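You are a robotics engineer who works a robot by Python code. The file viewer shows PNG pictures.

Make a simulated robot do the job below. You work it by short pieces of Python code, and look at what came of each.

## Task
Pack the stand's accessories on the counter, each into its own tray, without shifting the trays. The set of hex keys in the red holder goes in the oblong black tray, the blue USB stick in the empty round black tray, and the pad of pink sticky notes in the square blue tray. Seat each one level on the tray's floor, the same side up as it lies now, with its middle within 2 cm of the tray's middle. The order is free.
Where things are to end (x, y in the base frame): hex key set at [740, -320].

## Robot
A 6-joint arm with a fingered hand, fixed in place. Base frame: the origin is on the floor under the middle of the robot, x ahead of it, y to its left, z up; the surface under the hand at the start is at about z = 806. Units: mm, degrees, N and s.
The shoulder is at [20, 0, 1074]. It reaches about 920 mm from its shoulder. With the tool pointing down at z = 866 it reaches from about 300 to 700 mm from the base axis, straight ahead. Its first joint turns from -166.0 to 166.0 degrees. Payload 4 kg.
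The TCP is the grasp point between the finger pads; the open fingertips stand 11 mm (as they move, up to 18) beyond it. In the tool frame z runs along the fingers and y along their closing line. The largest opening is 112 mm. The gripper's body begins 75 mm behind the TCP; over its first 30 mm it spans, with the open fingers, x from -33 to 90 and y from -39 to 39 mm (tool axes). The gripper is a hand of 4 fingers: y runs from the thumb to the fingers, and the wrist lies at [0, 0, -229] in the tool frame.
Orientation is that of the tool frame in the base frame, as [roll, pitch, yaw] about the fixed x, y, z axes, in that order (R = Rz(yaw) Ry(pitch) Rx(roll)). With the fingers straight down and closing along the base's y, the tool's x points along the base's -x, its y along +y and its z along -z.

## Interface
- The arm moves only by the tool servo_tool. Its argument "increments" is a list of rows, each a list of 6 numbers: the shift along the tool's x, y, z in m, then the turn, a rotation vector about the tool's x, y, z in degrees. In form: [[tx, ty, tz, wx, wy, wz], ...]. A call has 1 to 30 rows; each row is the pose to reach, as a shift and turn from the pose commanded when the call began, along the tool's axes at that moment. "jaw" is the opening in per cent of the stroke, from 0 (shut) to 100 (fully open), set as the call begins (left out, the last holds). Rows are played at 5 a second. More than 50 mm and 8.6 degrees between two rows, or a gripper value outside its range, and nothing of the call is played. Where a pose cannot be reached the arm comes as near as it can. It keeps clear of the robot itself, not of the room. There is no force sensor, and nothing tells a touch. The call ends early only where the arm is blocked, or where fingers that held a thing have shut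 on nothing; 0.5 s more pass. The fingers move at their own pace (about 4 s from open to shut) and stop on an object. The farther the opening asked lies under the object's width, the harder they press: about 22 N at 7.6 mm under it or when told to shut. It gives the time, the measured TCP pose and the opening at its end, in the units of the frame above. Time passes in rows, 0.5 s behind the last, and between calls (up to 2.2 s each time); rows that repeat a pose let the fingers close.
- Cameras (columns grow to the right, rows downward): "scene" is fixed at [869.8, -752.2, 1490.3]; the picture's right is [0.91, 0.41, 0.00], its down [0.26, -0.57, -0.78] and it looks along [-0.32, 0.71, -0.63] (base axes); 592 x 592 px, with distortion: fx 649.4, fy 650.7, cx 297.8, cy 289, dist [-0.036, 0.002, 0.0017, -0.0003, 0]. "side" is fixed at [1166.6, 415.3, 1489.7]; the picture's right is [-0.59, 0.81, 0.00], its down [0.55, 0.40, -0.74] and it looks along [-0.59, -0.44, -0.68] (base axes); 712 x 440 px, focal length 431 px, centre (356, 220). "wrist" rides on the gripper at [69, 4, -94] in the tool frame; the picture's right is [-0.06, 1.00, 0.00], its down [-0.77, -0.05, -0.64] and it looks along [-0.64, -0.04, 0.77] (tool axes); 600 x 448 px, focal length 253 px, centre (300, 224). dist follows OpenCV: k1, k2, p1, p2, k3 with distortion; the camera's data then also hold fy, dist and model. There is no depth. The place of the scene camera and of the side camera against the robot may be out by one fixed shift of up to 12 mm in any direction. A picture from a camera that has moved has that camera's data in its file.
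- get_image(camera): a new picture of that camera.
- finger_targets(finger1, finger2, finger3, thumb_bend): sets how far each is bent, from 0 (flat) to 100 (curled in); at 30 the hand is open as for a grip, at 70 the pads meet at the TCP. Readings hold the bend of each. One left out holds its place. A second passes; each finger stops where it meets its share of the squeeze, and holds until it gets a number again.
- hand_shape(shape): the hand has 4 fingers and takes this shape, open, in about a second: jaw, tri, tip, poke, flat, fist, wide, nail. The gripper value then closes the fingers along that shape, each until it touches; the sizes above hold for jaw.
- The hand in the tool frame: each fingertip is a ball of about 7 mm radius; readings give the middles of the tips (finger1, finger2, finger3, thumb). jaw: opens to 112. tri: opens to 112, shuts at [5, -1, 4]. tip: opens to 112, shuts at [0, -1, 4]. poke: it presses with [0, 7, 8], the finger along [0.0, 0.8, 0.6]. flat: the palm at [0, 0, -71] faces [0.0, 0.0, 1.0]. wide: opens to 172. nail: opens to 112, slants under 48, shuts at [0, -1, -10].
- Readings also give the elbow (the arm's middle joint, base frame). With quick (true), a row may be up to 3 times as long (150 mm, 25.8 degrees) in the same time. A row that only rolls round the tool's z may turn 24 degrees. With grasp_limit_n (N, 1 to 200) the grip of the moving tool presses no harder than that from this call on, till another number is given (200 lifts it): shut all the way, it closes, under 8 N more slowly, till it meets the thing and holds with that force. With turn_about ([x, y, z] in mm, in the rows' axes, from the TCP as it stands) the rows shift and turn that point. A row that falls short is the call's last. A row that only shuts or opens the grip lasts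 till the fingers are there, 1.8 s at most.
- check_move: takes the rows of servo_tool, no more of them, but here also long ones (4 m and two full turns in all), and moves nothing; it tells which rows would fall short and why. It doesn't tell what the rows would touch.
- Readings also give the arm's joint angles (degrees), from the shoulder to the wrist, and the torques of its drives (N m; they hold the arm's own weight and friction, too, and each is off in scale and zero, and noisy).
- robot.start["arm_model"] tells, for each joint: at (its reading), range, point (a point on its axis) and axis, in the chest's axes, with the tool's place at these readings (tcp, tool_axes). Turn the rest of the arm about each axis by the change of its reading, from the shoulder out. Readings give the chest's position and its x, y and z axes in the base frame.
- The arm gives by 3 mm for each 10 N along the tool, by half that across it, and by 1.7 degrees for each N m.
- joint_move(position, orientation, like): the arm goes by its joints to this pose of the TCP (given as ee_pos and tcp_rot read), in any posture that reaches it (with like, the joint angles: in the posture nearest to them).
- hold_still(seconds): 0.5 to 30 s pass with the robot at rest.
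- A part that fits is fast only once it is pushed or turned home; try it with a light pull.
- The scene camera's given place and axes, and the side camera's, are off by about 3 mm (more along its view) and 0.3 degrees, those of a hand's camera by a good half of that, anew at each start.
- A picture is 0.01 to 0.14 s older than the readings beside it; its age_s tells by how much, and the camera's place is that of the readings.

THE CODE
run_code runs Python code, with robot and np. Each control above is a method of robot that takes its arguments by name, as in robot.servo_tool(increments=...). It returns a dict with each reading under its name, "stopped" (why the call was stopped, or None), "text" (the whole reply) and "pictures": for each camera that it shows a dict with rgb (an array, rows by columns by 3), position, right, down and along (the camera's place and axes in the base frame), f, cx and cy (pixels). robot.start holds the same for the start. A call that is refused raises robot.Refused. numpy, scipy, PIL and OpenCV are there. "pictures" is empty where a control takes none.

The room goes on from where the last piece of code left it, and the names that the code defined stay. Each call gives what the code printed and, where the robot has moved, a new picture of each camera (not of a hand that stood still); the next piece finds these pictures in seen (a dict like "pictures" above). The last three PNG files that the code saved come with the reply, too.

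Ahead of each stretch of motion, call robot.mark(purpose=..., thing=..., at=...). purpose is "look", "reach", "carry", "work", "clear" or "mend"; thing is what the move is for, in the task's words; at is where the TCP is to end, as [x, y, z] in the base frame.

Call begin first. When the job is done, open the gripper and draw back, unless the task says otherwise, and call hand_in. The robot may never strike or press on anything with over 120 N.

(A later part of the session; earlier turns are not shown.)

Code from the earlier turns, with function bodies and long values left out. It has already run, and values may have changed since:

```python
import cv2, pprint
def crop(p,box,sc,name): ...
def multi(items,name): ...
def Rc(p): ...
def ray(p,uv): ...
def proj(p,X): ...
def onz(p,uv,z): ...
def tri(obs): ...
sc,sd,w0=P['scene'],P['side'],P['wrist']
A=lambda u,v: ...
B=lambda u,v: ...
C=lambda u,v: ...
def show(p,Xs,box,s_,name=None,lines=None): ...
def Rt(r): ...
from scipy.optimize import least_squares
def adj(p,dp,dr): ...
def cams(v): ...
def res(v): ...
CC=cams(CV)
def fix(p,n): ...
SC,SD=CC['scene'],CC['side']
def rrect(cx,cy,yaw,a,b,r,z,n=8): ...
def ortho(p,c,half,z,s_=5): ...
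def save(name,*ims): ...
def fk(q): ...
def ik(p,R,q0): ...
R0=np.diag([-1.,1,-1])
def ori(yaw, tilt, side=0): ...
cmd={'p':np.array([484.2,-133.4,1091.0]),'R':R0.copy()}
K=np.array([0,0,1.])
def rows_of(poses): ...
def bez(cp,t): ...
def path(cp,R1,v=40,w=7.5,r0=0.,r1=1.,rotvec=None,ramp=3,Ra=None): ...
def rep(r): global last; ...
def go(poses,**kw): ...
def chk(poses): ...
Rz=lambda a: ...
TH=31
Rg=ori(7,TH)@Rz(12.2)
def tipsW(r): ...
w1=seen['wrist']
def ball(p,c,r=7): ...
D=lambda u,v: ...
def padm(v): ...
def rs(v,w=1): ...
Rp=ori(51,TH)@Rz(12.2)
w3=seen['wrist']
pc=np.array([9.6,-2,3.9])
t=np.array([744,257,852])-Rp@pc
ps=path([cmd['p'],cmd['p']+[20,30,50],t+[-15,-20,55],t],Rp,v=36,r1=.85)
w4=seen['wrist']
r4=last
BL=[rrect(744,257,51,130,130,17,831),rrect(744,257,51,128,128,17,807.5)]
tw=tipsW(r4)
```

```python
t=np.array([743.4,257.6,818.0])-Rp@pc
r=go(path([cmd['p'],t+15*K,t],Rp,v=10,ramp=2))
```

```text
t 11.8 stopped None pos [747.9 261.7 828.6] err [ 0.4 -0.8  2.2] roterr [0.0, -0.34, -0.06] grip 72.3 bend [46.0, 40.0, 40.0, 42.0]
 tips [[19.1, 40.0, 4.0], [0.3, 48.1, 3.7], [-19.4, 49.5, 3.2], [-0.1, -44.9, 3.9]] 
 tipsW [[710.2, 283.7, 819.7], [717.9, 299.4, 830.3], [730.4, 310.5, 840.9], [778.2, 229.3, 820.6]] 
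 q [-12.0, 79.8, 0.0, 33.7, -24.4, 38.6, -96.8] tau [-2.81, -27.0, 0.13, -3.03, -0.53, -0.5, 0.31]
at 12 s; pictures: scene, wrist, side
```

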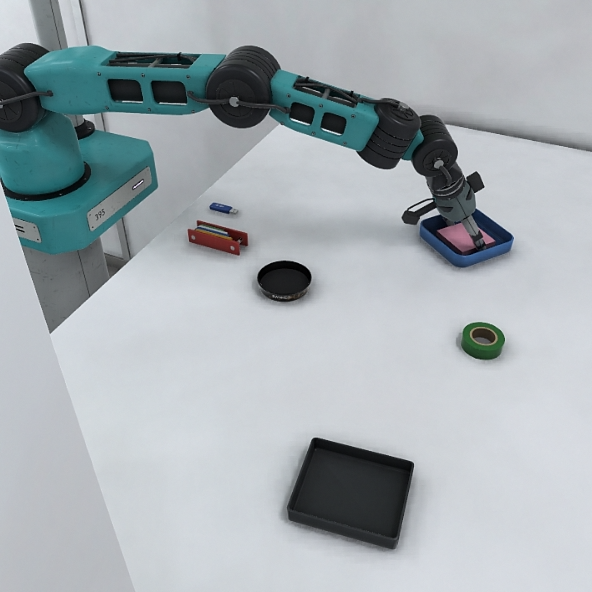

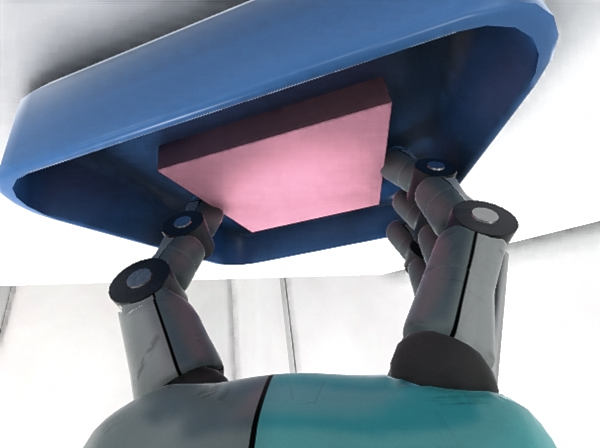

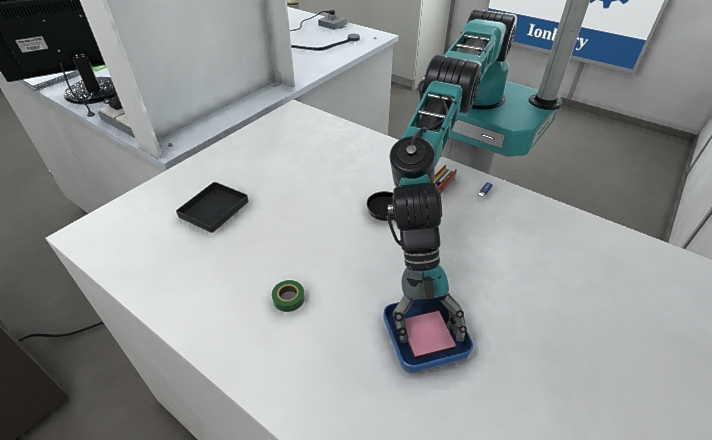

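```python
w5=seen['wrist'];r5=last
up=cmd['p']+42*K
robot.mark(purpose='clear',thing='pad of pink sticky notes',at=up.tolist())
r=rep(robot.finger_targets(finger1=41.5,thumb_bend=40))
ft=np.array(r['fingertips']);gap=np.linalg.norm(ft[0]-ft[3]);print('gap',gap)
assert gap>93
r=go(path([cmd['p'],up],Rp,v=18,ramp=2))
usb=np.array([285,169.3,819.])
robot.mark(purpose='reach',thing='blue USB stick',at=usb.tolist())
pre=usb+28*K
ps=path([cmd['p'],cmd['p']+[-40,-10,70],pre+[20,0,110],pre],R0,v=42,r0=.05,r1=.85);print(len(ps))
r=go(ps,jaw=27)
```

```text
t 13.1 stopped None pos [748.4 261.5 828.5] err [ 0.9 -1.   2.1] roterr [-0.26, -0.29, 0.04] grip 87.1 bend [40.0, 40.0, 40.0, 39.0]
 tips [[18.5, 48.5, 5.1], [0.3, 48.1, 3.7], [-19.4, 49.5, 3.2], [-0.2, -51.2, 4.4]] 
 tipsW [[706.0, 290.6, 819.8], [718.3, 299.2, 830.1], [730.8, 310.3, 840.6], [783.1, 224.6, 819.6]] 
 q [-12.1, 79.6, 0.0, 34.0, -23.9, 38.4, -97.2] tau [-2.9, -26.84, -0.21, -2.53, -0.94, -0.25, 0.31]
gap 101.44096805531777
t 14.6 stopped None pos [748.3 262.2 868.9] err [ 0.8 -0.3  0.5] roterr [-0.05, -0.13, -0.01] grip 83.7 bend [41.0, 40.0, 40.0, 41.0]
 tips [[18.3, 47.2, 5.2], [0.3, 48.1, 3.7], [-19.4, 49.5, 3.2], [0.0, -50.0, 3.0]] 
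 tipsW [[706.9, 290.5, 860.2], [718.2, 299.9, 870.7], [730.8, 311.0, 881.2], [781.6, 225.6, 861.0]] 
 q [-11.8, 76.2, 0.0, 34.2, -25.6, 41.5, -95.1] tau [-1.99, -29.04, 0.08, -4.6, -0.99, -0.62, 0.29]
16
t 18.2 stopped None pos [284.7 169.7 847.7] err [-0.3  0.4  0.7] roterr [-0.1, -0.0, 0.0] grip 30.5 bend [60.0, 59.0, 59.0, 59.0]
 tips [[18.4, 20.4, 4.0], [-0.5, 22.2, 4.1], [-18.8, 22.7, 4.1], [-1.0, -22.6, 3.2]] 
 tipsW [[266.3, 190.1, 843.7], [285.2, 191.9, 843.6], [303.5, 192.4, 843.6], [285.7, 147.1, 844.5]] 
 q [-32.9, 34.3, 0.0, 140.5, 0.1, 5.3, -57.1] tau [-1.25, -16.82, -0.23, 1.41, -0.67, -0.26, 0.19]
at 18 s; pictures: scene, wrist, side
```

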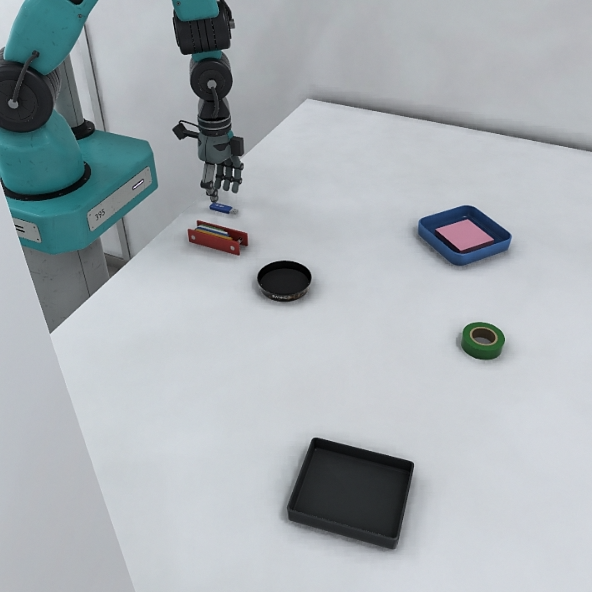

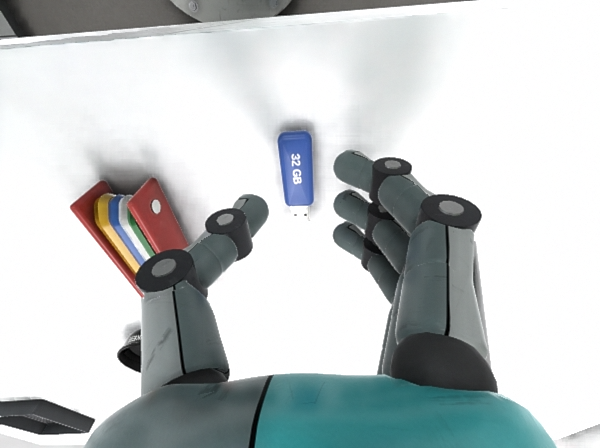

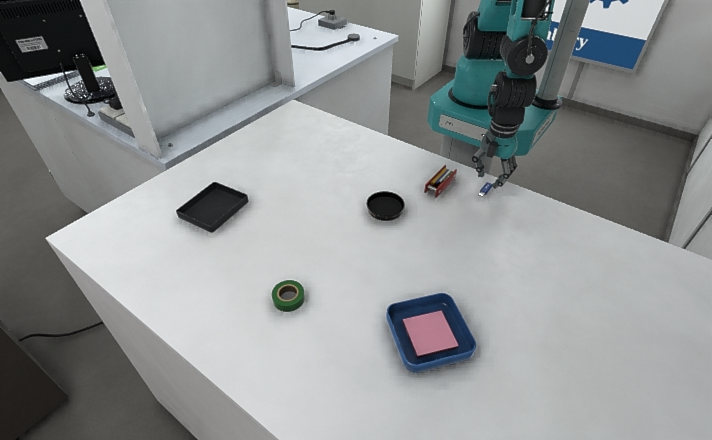

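```python
w6=seen['wrist'];r6=last;S6=dict(seen)
save('a.png',ortho(SD,(744,257),100,831,3),ortho(fix(seen['side'],'side'),(744,257),100,831,3),ortho(fix(seen['side'],'side'),(744,257),100,819,3))
def bluec(p,box,z=820):
    im=p['rgb'].astype(int);m=((im[...,2]-im[...,0])>18).astype(np.uint8);mm=np.zeros_like(m);mm[box[1]:box[3],box[0]:box[2]]=m[box[1]:box[3],box[0]:box[2]]
    c=max(cv2.findContours(mm,cv2.RETR_EXTERNAL,cv2.CHAIN_APPROX_NONE)[0],key=cv2.contourArea);h=cv2.convexHull(c)[:,0]+.5
    X=np.array([onz(p,u,z)[:2] for u in h]).astype('f');return cv2.minAreaRect(X)
for n,box in(('side',(370,280,490,385)),('scene',(405,195,525,280))):
    print(bluec(CC[n],box),bluec(fix(seen[n],n),box))
save('b.png',ortho(w6,(290,169),50,814,8),show(w6,None,(250,125,350,225),8))
crop(w6,(55,160,215,310),6,'c.png')
```

```text
((741.7904663085938, 255.87034606933594), (145.10191345214844, 140.388427734375), 51.84513854980469) ((737.77001953125, 259.643310546875), (144.88580322265625, 140.25482177734375), 51.53304672241211)
((743.9866333007812, 259.5472412109375), (161.3634490966797, 161.44598388671875), 51.72043228149414) ((739.7670288085938, 263.3555908203125), (158.21971130371094, 161.11170959472656), 51.11412811279297)
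at 18 s; pictures: a.png, b.png, c.png
```

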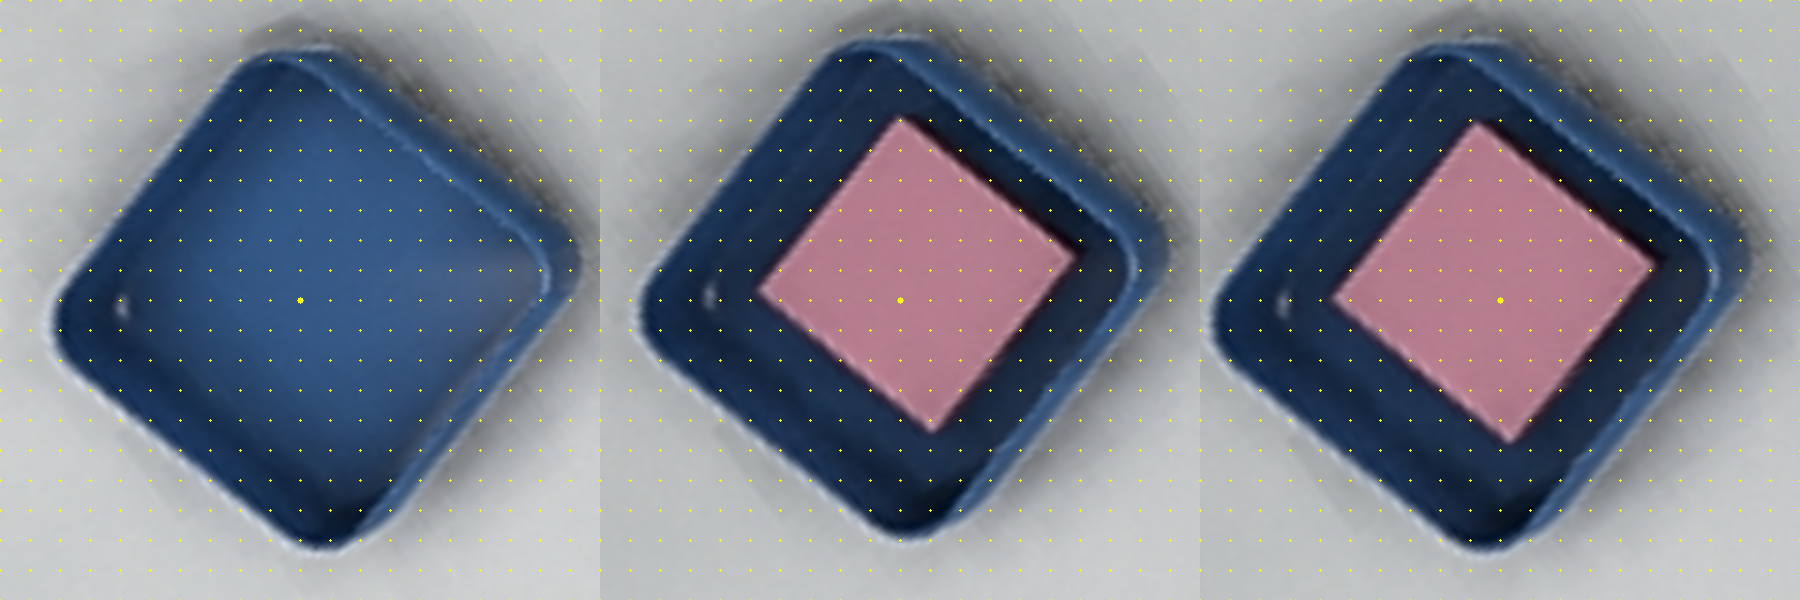

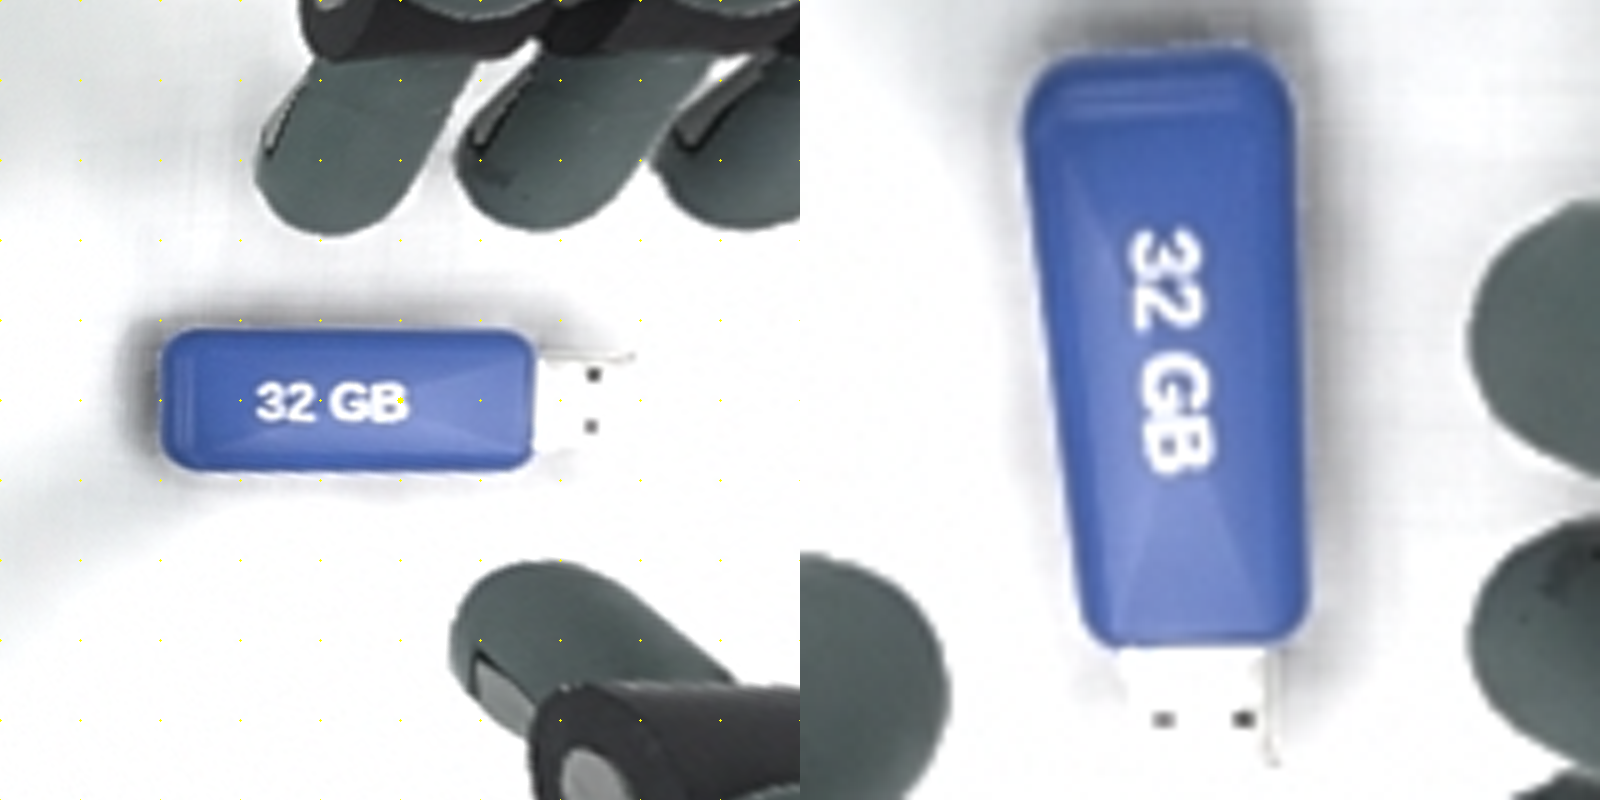

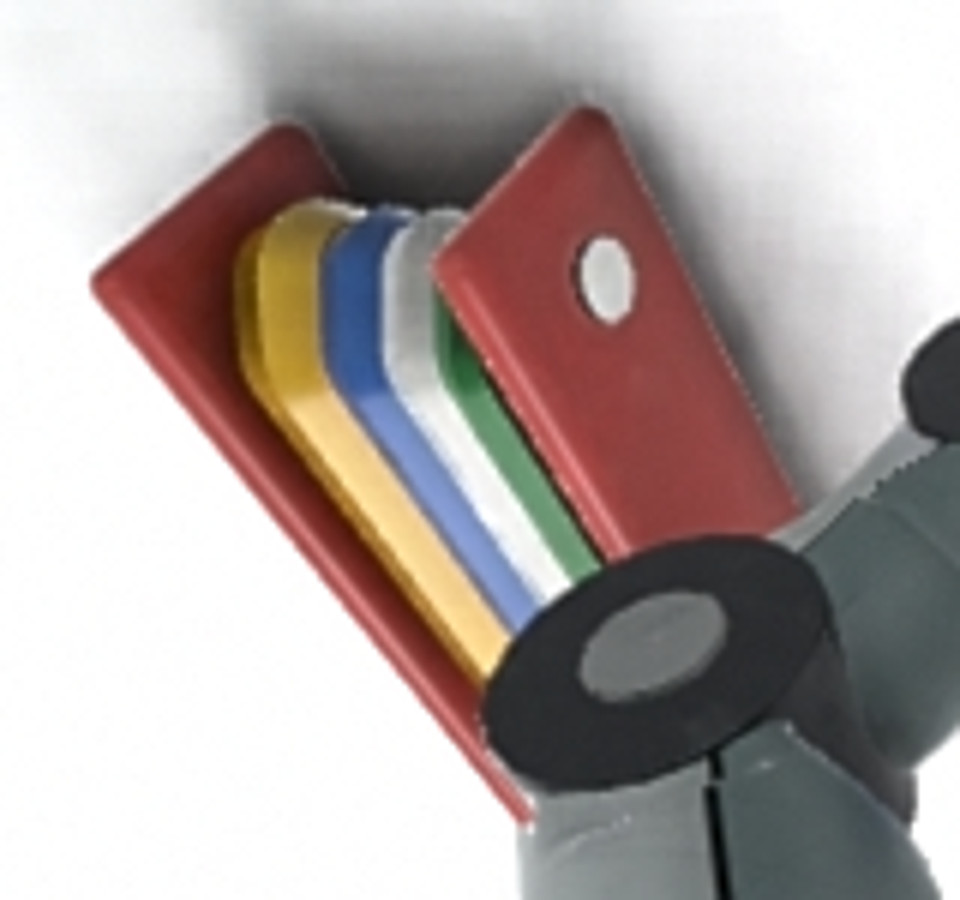

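```python
usb=np.array([283.6,169.2,818.7])
robot.mark(purpose='reach',thing='blue USB stick',at=usb.tolist())
r=go(path([cmd['p'],usb+12*K,usb],R0,v=12,ramp=2))
r=go([(usb,R0)],jaw=0,grasp_limit_n=8)
```

```text
t 19.6 stopped None pos [283.5 169.4 819.8] err [-0.1  0.2  1.1] roterr [-0.1, -0.0, 0.0] grip 30.5 bend [60.0, 59.0, 59.0, 59.0]
 tips [[18.4, 20.4, 4.0], [-0.5, 22.2, 4.1], [-18.8, 22.7, 4.1], [-1.0, -22.6, 3.2]] 
 tipsW [[265.1, 189.8, 815.8], [284.0, 191.6, 815.7], [302.3, 192.1, 815.7], [284.5, 146.8, 816.6]] 
 q [-32.9, 39.7, 0.0, 140.3, 0.1, 0.0, -57.2] tau [-1.98, -17.61, 0.06, 1.64, -0.65, -0.2, 0.29]
t 21.3 stopped None pos [283.4 169.4 820.1] err [-0.2  0.2  1.4] roterr [-0.1, -0.0, 0.0] grip 14.5 bend [65.0, 65.0, 65.0, 64.0]
 tips [[18.6, 12.9, 5.4], [-0.3, 12.9, 4.3], [-19.4, 13.6, 4.3], [-0.3, -15.6, 3.3]] 
 tipsW [[264.8, 182.3, 814.7], [283.7, 182.3, 815.8], [302.8, 183.0, 815.8], [283.7, 153.8, 816.8]] 
 q [-32.9, 39.7, 0.0, 140.3, 0.1, 0.1, -57.2] tau [-1.69, -17.96, 0.6, 1.15, -0.59, -0.02, 0.25]
at 21 s; pictures: scene, wrist, side
```

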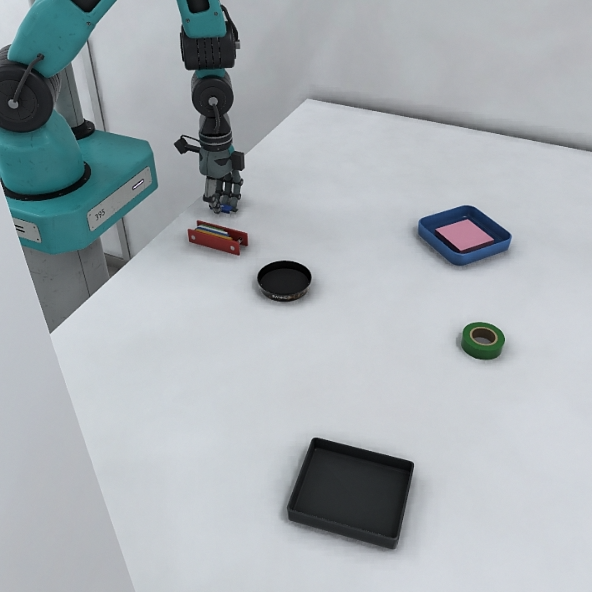

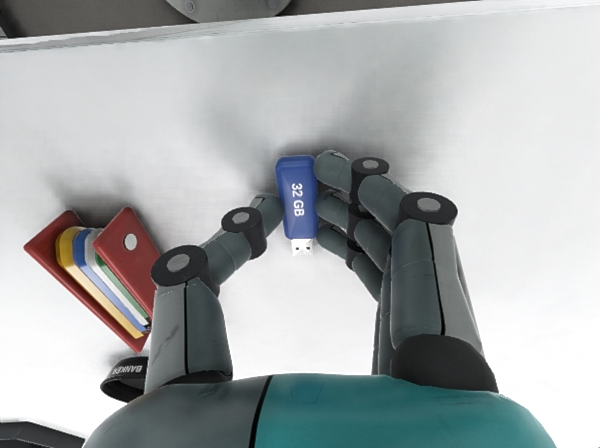

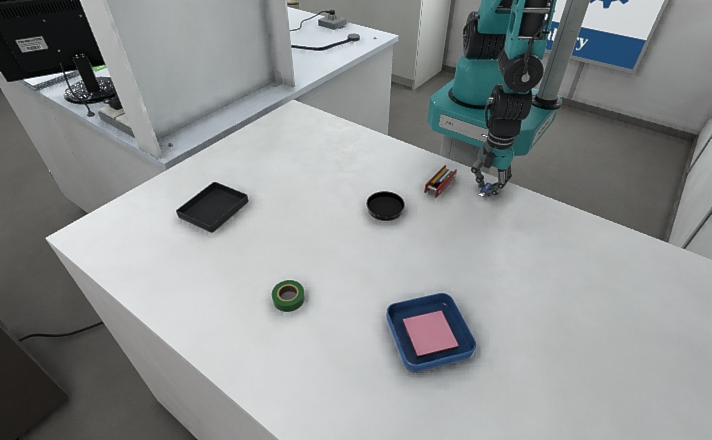

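```python
w7=seen['wrist'];r7=last
robot.mark(purpose='carry',thing='blue USB stick',at=[493,6,824])
r=go(path([cmd['p'],cmd['p']+36*K],R0,v=9,ramp=2))
w8=robot.get_image(camera='wrist')['pictures']['wrist']
save('a.png',show(w7,None,(230,135,370,275),6),show(w8,None,(230,135,370,275),6))
```

```text
t 23.2 stopped None pos [283.4 169.1 854. ] err [-0.2 -0.1 -0.7] roterr [-0.1, -0.0, 0.0] grip 14.8 bend [66.0, 66.0, 66.0, 64.0]
 tips [[18.8, 14.1, 3.9], [-0.5, 13.3, 3.6], [-19.4, 13.6, 4.3], [0.4, -16.0, 3.3]] 
 tipsW [[264.6, 183.2, 850.1], [283.9, 182.4, 850.4], [302.8, 182.7, 849.7], [283.0, 153.1, 850.7]] 
 q [-32.9, 33.2, 0.0, 140.7, 0.1, 6.2, -57.1] tau [-2.12, -16.12, 0.25, 0.93, -0.6, -0.22, 0.3]
at 23 s; pictures: scene, wrist, side, a.png
```

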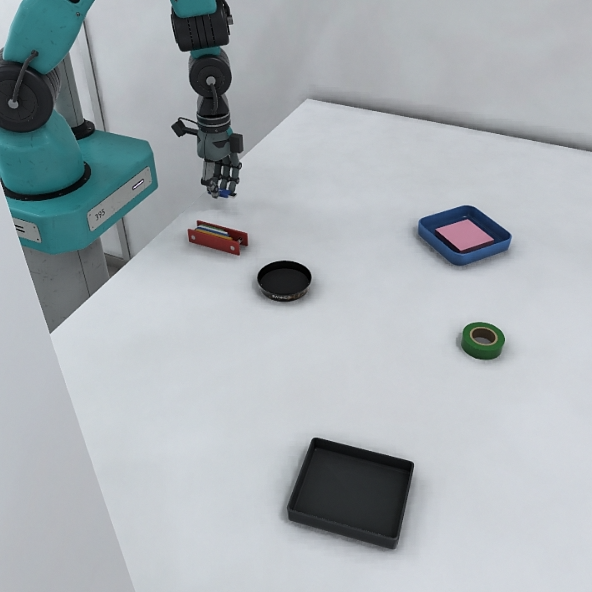

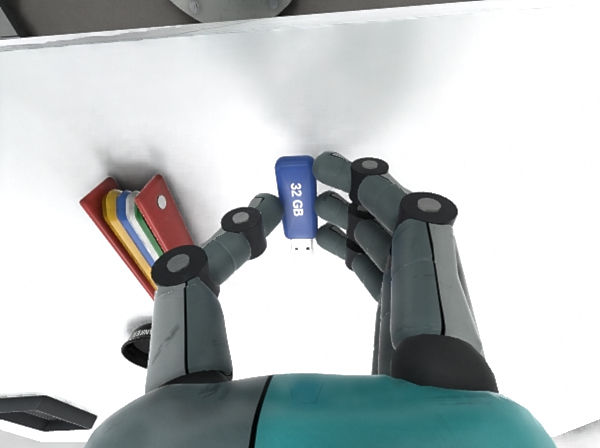

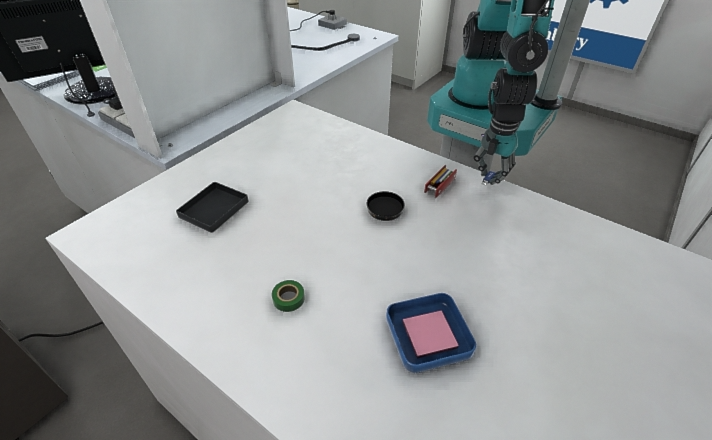

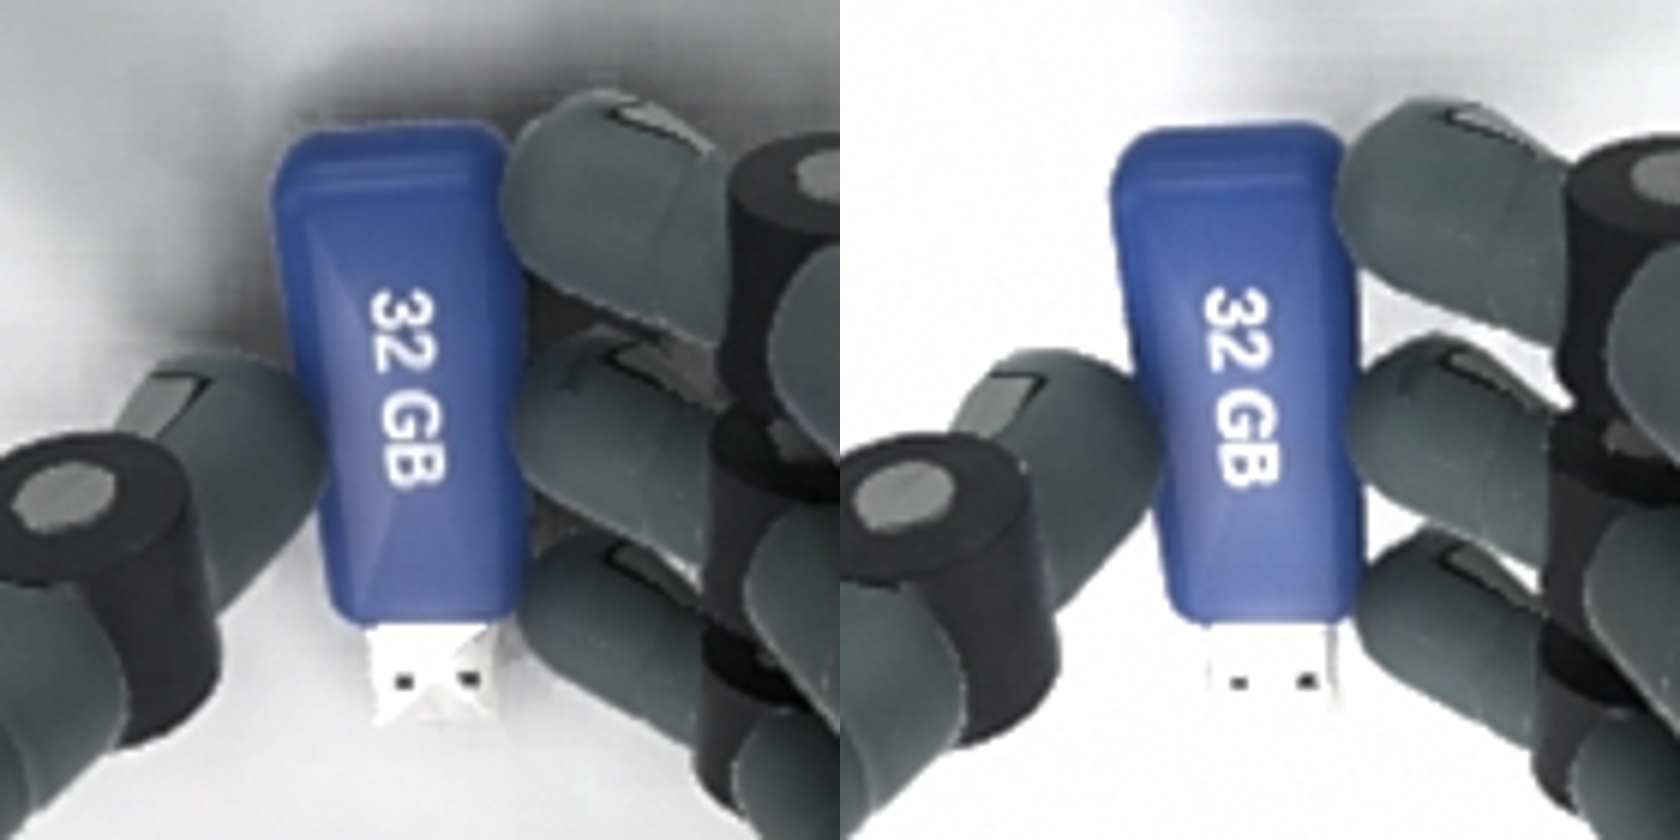

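```python
t=np.array([492.7,7.3,852.])
ps=path([cmd['p'],cmd['p']+[25,-5,50],t+[-5,10,55],t],R0,v=32);print(len(ps))
r=go(ps)
```

```text
13
t 26.3 stopped None pos [493.4   6.2 851.6] err [ 0.7 -1.1 -0.4] roterr [-0.1, -0.0, 0.0] grip 13.8 bend [66.0, 66.0, 66.0, 64.0]
 tips [[18.8, 14.1, 3.9], [-0.5, 13.3, 3.6], [-18.6, 13.4, 4.7], [0.4, -16.0, 3.3]] 
 tipsW [[474.6, 20.3, 847.7], [493.9, 19.5, 848.0], [512.0, 19.6, 846.9], [493.0, -9.8, 848.3]] 
 q [-0.9, 44.0, 0.0, 107.4, 0.1, 28.6, -89.2] tau [-2.29, -21.02, 0.1, -1.45, -0.51, -0.17, 0.29]
at 26 s; pictures: scene, wrist, side
```

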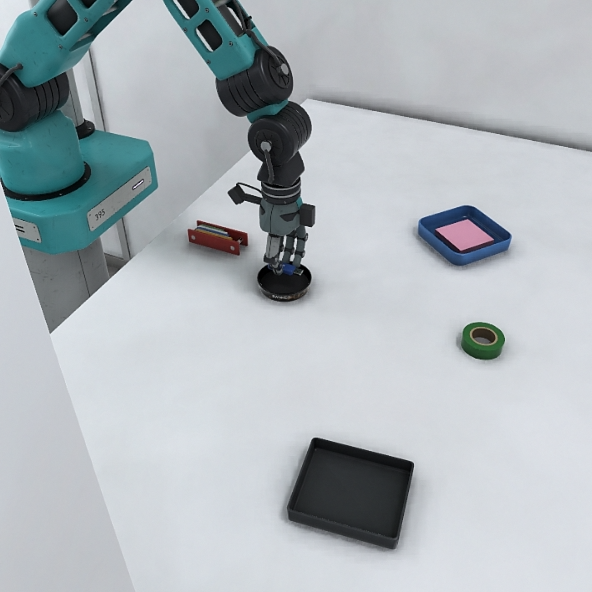

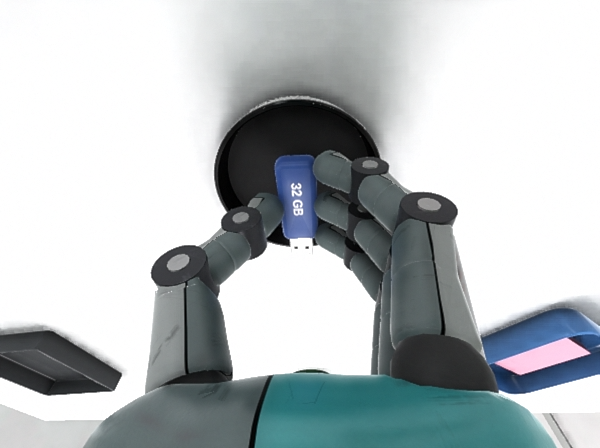

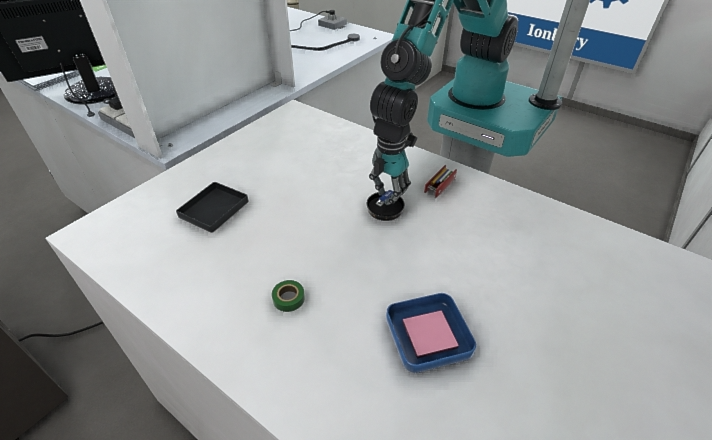

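```python
w9=seen['wrist'];r9=last
def gam(p,g=.5):
    q=dict(p);q['rgb']=(255*(p['rgb']/255.)**g).astype(np.uint8);return q
circ=lambda x,y,r,z:np.array([[x+r*np.cos(t),y+r*np.sin(t),z] for t in np.linspace(0,2*np.pi,90)])
show(gam(w3),None,(435,20,600,180),7,'a.png')
show(gam(w9),None,(205,85,395,255),6,'b.png')
show(gam(w0),None,(365,35,455,135),10,'c.png')
```

```text
at 26 s; pictures: a.png, b.png, c.png
```

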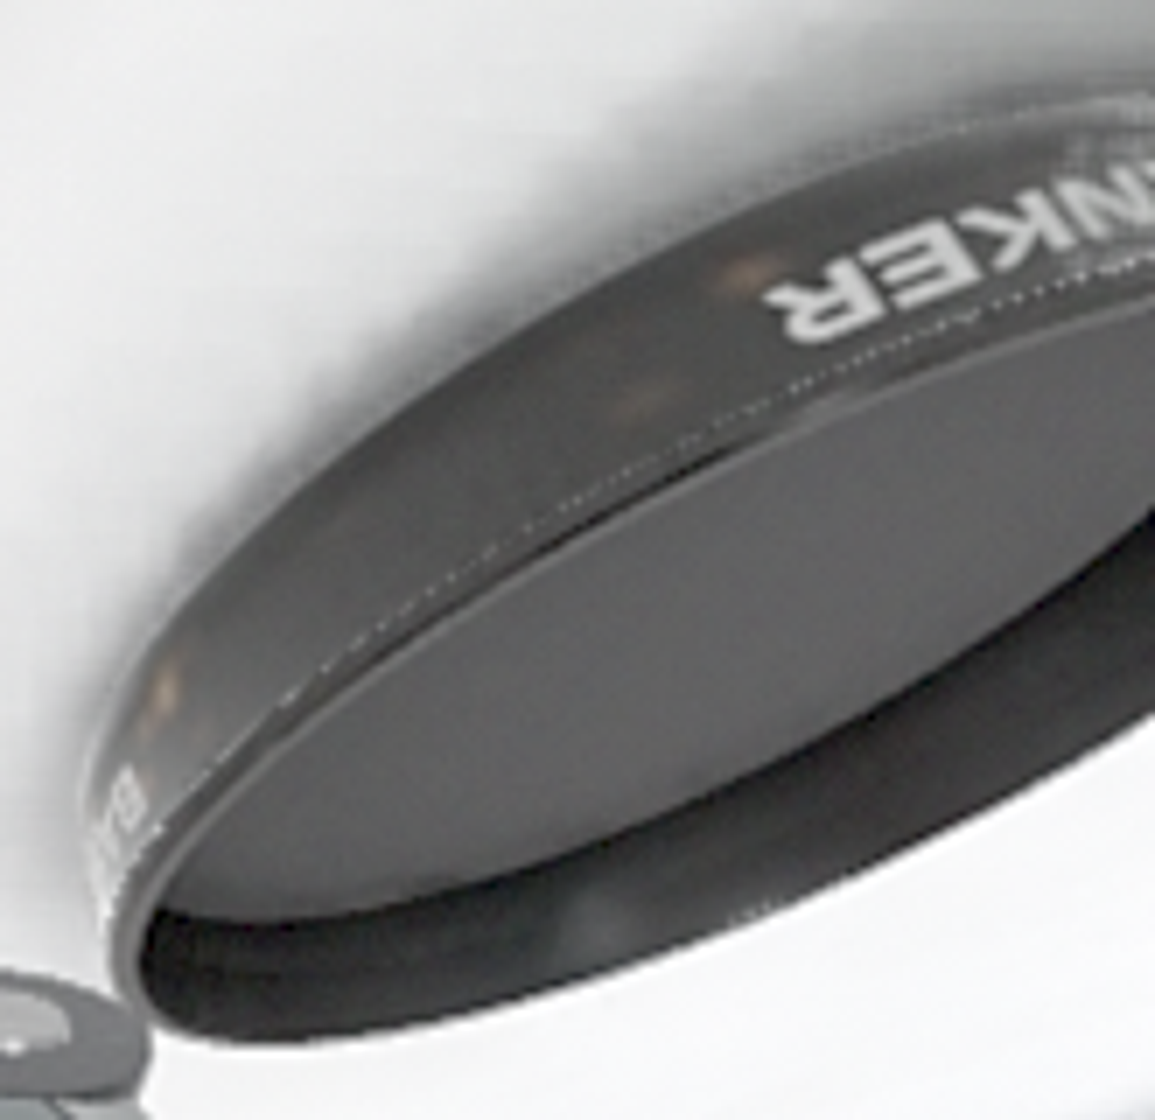

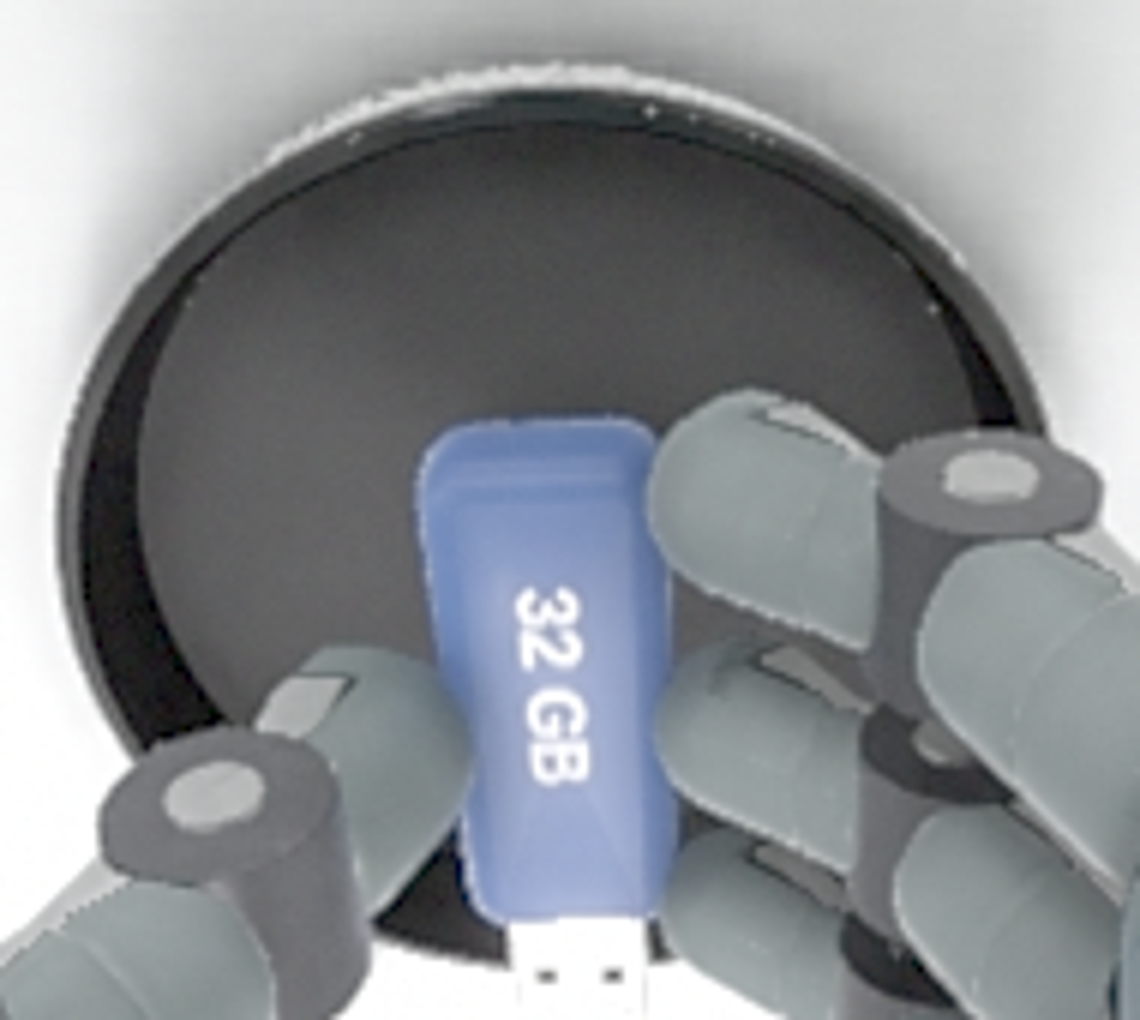

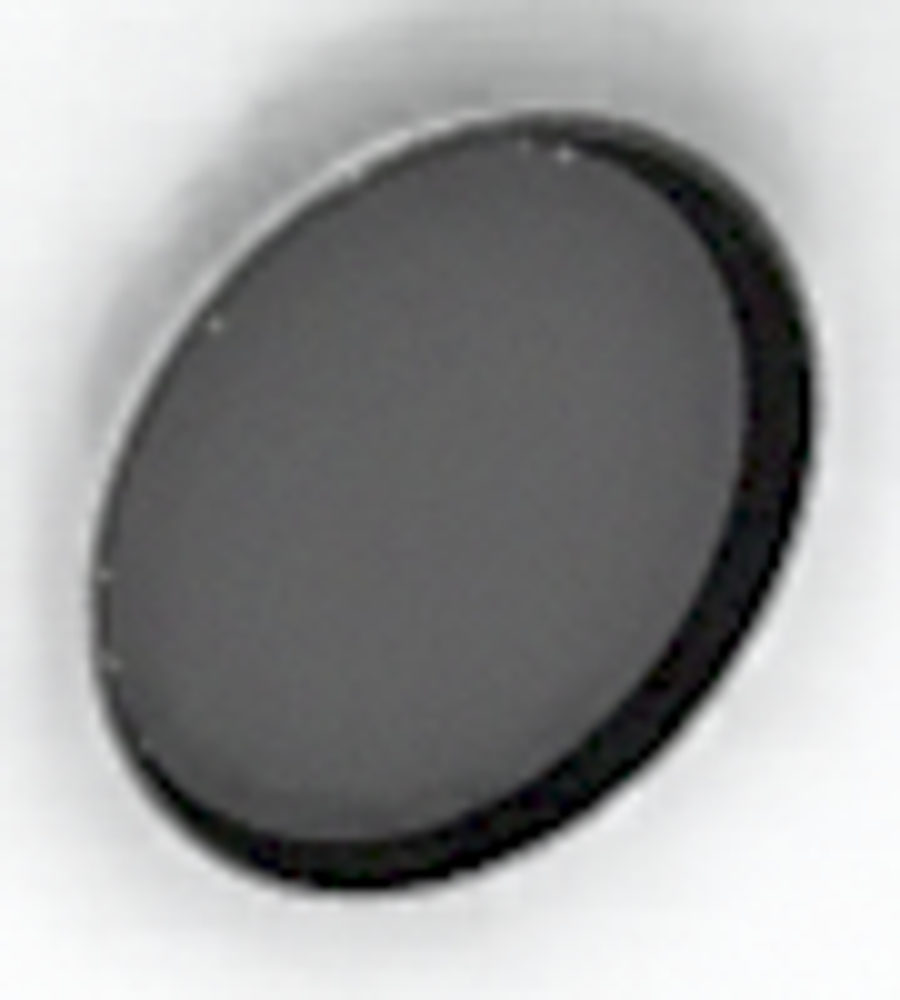

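```python
a_=lambda L:[(w3,(435+u/7,20+v/7)) for u,v in L]
b_=lambda L:[(w9,(205+u/6,85+v/6)) for u,v in L]
c_=lambda L:[(w0,(365+u/10,35+v/10)) for u,v in L]
floor=a_([(200,917),(300,924),(450,900),(600,845),(800,750),(1000,630),(1140,518)])+b_([(152,400),(138,500),(152,600),(205,700),(972,400)])+c_([(680,215),(746,400),(700,600),(550,775),(350,842)])
rim=a_([(200,1035),(300,1043),(500,1008),(700,940),(900,850),(1140,720),(112,950)])+b_([(57,520),(80,660),(125,750),(90,360),(420,948),(1040,420)])+c_([(820,420),(740,660),(560,840),(360,896),(150,790),(760,220)])
rin=a_([(140,955),(200,835),(400,655),(700,482),(900,388),(1140,303)])+b_([(82,520),(570,123),(300,190),(850,195)])
foot=a_([(150,645),(300,478),(500,340),(700,230),(900,148)])
def rs(v):
    return np.array([np.linalg.norm(onz(p,uv,z)[:2]-v[:2])-rr for L,rr,z in((floor,v[2],v[3]),(rim,v[4],v[5]),(rin,v[6],v[5]),(foot,v[2]+v[4]-v[6],v[7])) for p,uv in L])
o=least_squares(rs,[499,6,42,811,46,825,44,808]);print(np.round(o.x,1),o.fun)
```

```text
[498.    5.9  41.5 813.6  44.9 826.5  42.9 808.9] [-1.9 -0.9  0.9  0.1 -0.2  0.1 -0.5 -0.4  0.1  0.8  1.  -1.  -1.3 -0.5  1.1  2.   0.9 -1.8 -0.9  0.1 -0.  -0.4  0.4 -0.9  0.9  1.   1.1  1.   0.3
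 -0.5 -0.3  0.4  1.2  0.7 -0.4 -1.5 -1.4 -1.3 -0.3 -0.4  0.4  1.3  0.7 -0.1  0.1  0.6 -1.6  0.5  0.2  0.3  0.2]
at 26 s; pictures: none, as the robot has not moved
```

```python
t=np.array([492.3,7.2,824.8])
r=go(path([cmd['p'],t+12*K,t],R0,v=10,ramp=2))
```

```text
t 27.8 stopped None pos [491.7   6.7 825.9] err [-0.6 -0.5  1.1] roterr [-0.1, -0.0, 0.0] grip 13.8 bend [66.0, 66.0, 66.0, 64.0]
 tips [[18.8, 14.1, 3.9], [-0.5, 13.3, 3.6], [-18.6, 13.4, 4.7], [0.4, -16.0, 3.3]] 
 tipsW [[472.9, 20.8, 822.0], [492.2, 20.0, 822.3], [510.3, 20.1, 821.2], [491.3, -9.3, 822.6]] 
 q [-0.9, 47.1, 0.0, 107.7, 0.1, 25.3, -89.2] tau [-1.71, -21.73, 0.53, -0.86, -0.55, -0.2, 0.29]
at 28 s; pictures: scene, wrist, side
```

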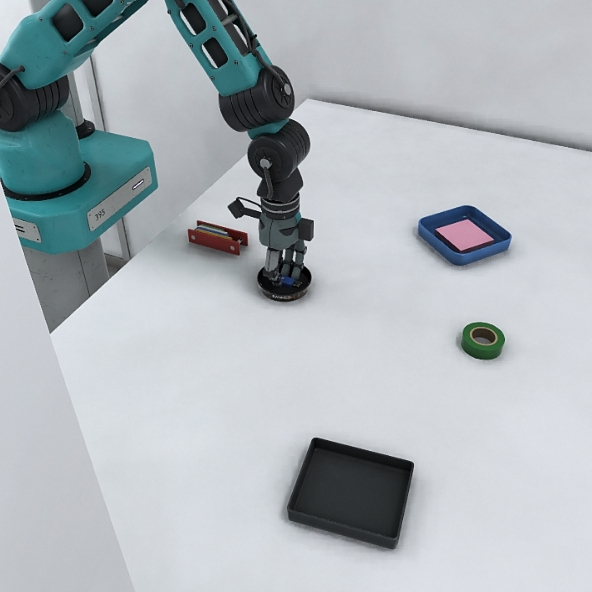

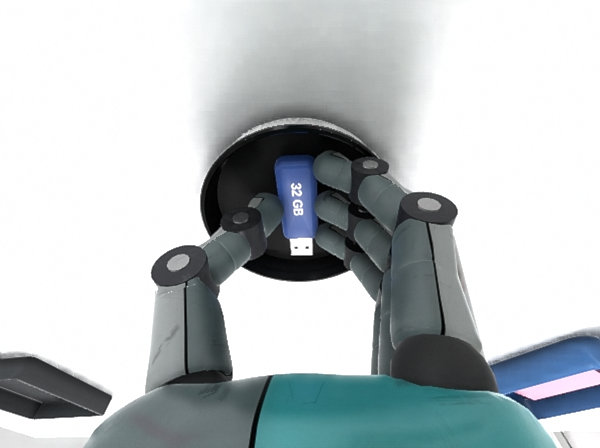

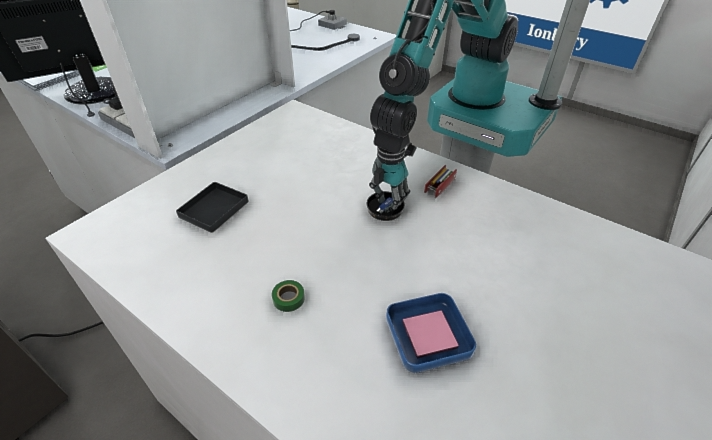

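```python
HL=[rrect(336.5,67,0,105,32,.1,835.5),rrect(336.5,67,0,105,32,.1,808.3)]
save('a.png',show(w7,None,(10,195,170,360),5,lines=HL),show(w6,None,(55,150,215,315),5,lines=HL))
OL=[rrect(742.7,-323,7.2,130,109,5,830),rrect(742.7,-323,7.2,130,109,5,808.3)]
save('b.png',show(gam(w1),None,(175,245,265,305),9,lines=OL),show(gam(w9),None,(0,315,135,405),6,lines=OL))
show(gam(SC),None,(275,425,425,560),7,'c.png',lines=[L-2.3*K for L in OL])
for th in (30,32,34):
  for off in (10,15,20):
    for yaw in (7,2):
        c=np.array([741.5,-322.5,836])-off*np.array([np.cos(np.radians(yaw)),np.sin(np.radians(yaw)),0])
        print(th,off,yaw,*ik(c,ori(yaw+180,-th),[30,75,0,40,-20,30,75]),*ik(c+45*K,ori(yaw+180,-th),[30,75,0,40,-20,30,75]))
```

```text
30 10 7 [ 32.5  86.3   0.   16.6 -28.8  49.   77.1] 2.0 [ 32.7  82.1   0.   17.6 -30.8  51.7  79.5] 2.2
30 10 2 [ 31.1  80.6   0.   29.5 -21.6  42.   75.4] 0.0 [ 31.2  76.5   0.   30.2 -22.9  45.2  77.1] 0.0
30 15 7 [ 32.7  83.9   0.   22.  -27.8  46.7  75.2] 0.0 [ 33.   80.3   0.   21.5 -30.1  50.2  78.1] 0.0
30 15 2 [ 31.2  78.6   0.   34.2 -20.8  39.6  74. ] 0.0 [ 31.4  74.5   0.   34.8 -22.   42.8  75.7] 0.0
30 20 7 [ 32.8  80.7   0.   29.5 -25.9  42.9  72.5] 0.0 [ 33.   76.8   0.   29.8 -27.6  46.1  74.7] 0.0
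30 20 2 [ 31.4  77.    0.   37.9 -20.3  37.6  73. ] 0.0 [ 31.5  72.9   0.   38.5 -21.4  40.9  74.5] 0.0
32 10 7 [ 32.8  83.3   0.   24.2 -27.8  43.3  74.6] 0.0 [ 33.   79.2   0.   25.  -29.5  46.3  76.8] 0.0
32 10 2 [ 31.4  78.5   0.   35.2 -21.3  36.8  74. ] 0.0 [ 31.5  74.4   0.   36.  -22.4  39.9  75.5] 0.0
32 15 7 [ 33.   80.6   0.   30.6 -26.4  40.1  72.4] 0.0 [ 33.1  76.5   0.   31.3 -27.9  43.2  74.4] 0.0
32 15 2 [ 31.6  77.    0.   38.7 -20.9  34.9  73. ] 0.0 [ 31.7  72.8   0.   39.5 -21.9  38.1  74.5] 0.0
32 20 7 [ 33.2  78.7   0.   34.8 -25.7  38.   70.9] 0.0 [ 33.3  74.6   0.   35.5 -27.   41.1  72.8] 0.0
32 20 2 [ 31.8  75.7   0.   41.8 -20.6  33.3  72.1] 0.0 [ 31.9  71.5   0.   42.6 -21.5  36.5  73.6] 0.0
34 10 7 [ 33.1  80.6   0.   31.4 -27.   37.5  72.3] 0.0 [ 33.3  76.3   0.   32.4 -28.3  40.3  74.2] 0.0
34 10 2 [ 31.7  77.1   0.   39.4 -21.5  32.3  73. ] 0.0 [ 31.8  72.8   0.   40.4 -22.4  35.3  74.4] 0.0
34 15 7 [ 33.3  78.9   0.   35.5 -26.4  35.4  70.9] 0.0 [ 33.5  74.6   0.   36.4 -27.6  38.4  72.7] 0.0
34 15 2 [ 31.9  75.8   0.   42.4 -21.3  30.7  72.1] 0.0 [ 32.   71.6   0.   43.4 -22.1  33.8  73.5] 0.0
34 20 7 [ 33.6  77.4   0.   38.8 -25.9  33.7  69.8] 0.0 [ 33.7  73.2   0.   39.7 -27.   36.8  71.5] 0.0
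34 20 2 [ 32.2  74.7   0.   45.2 -21.1  29.3  71.3] 0.0 [ 32.2  70.4   0.   46.  -21.9  32.4  72.7] 0.0
at 28 s; pictures: a.png, b.png, c.png
```

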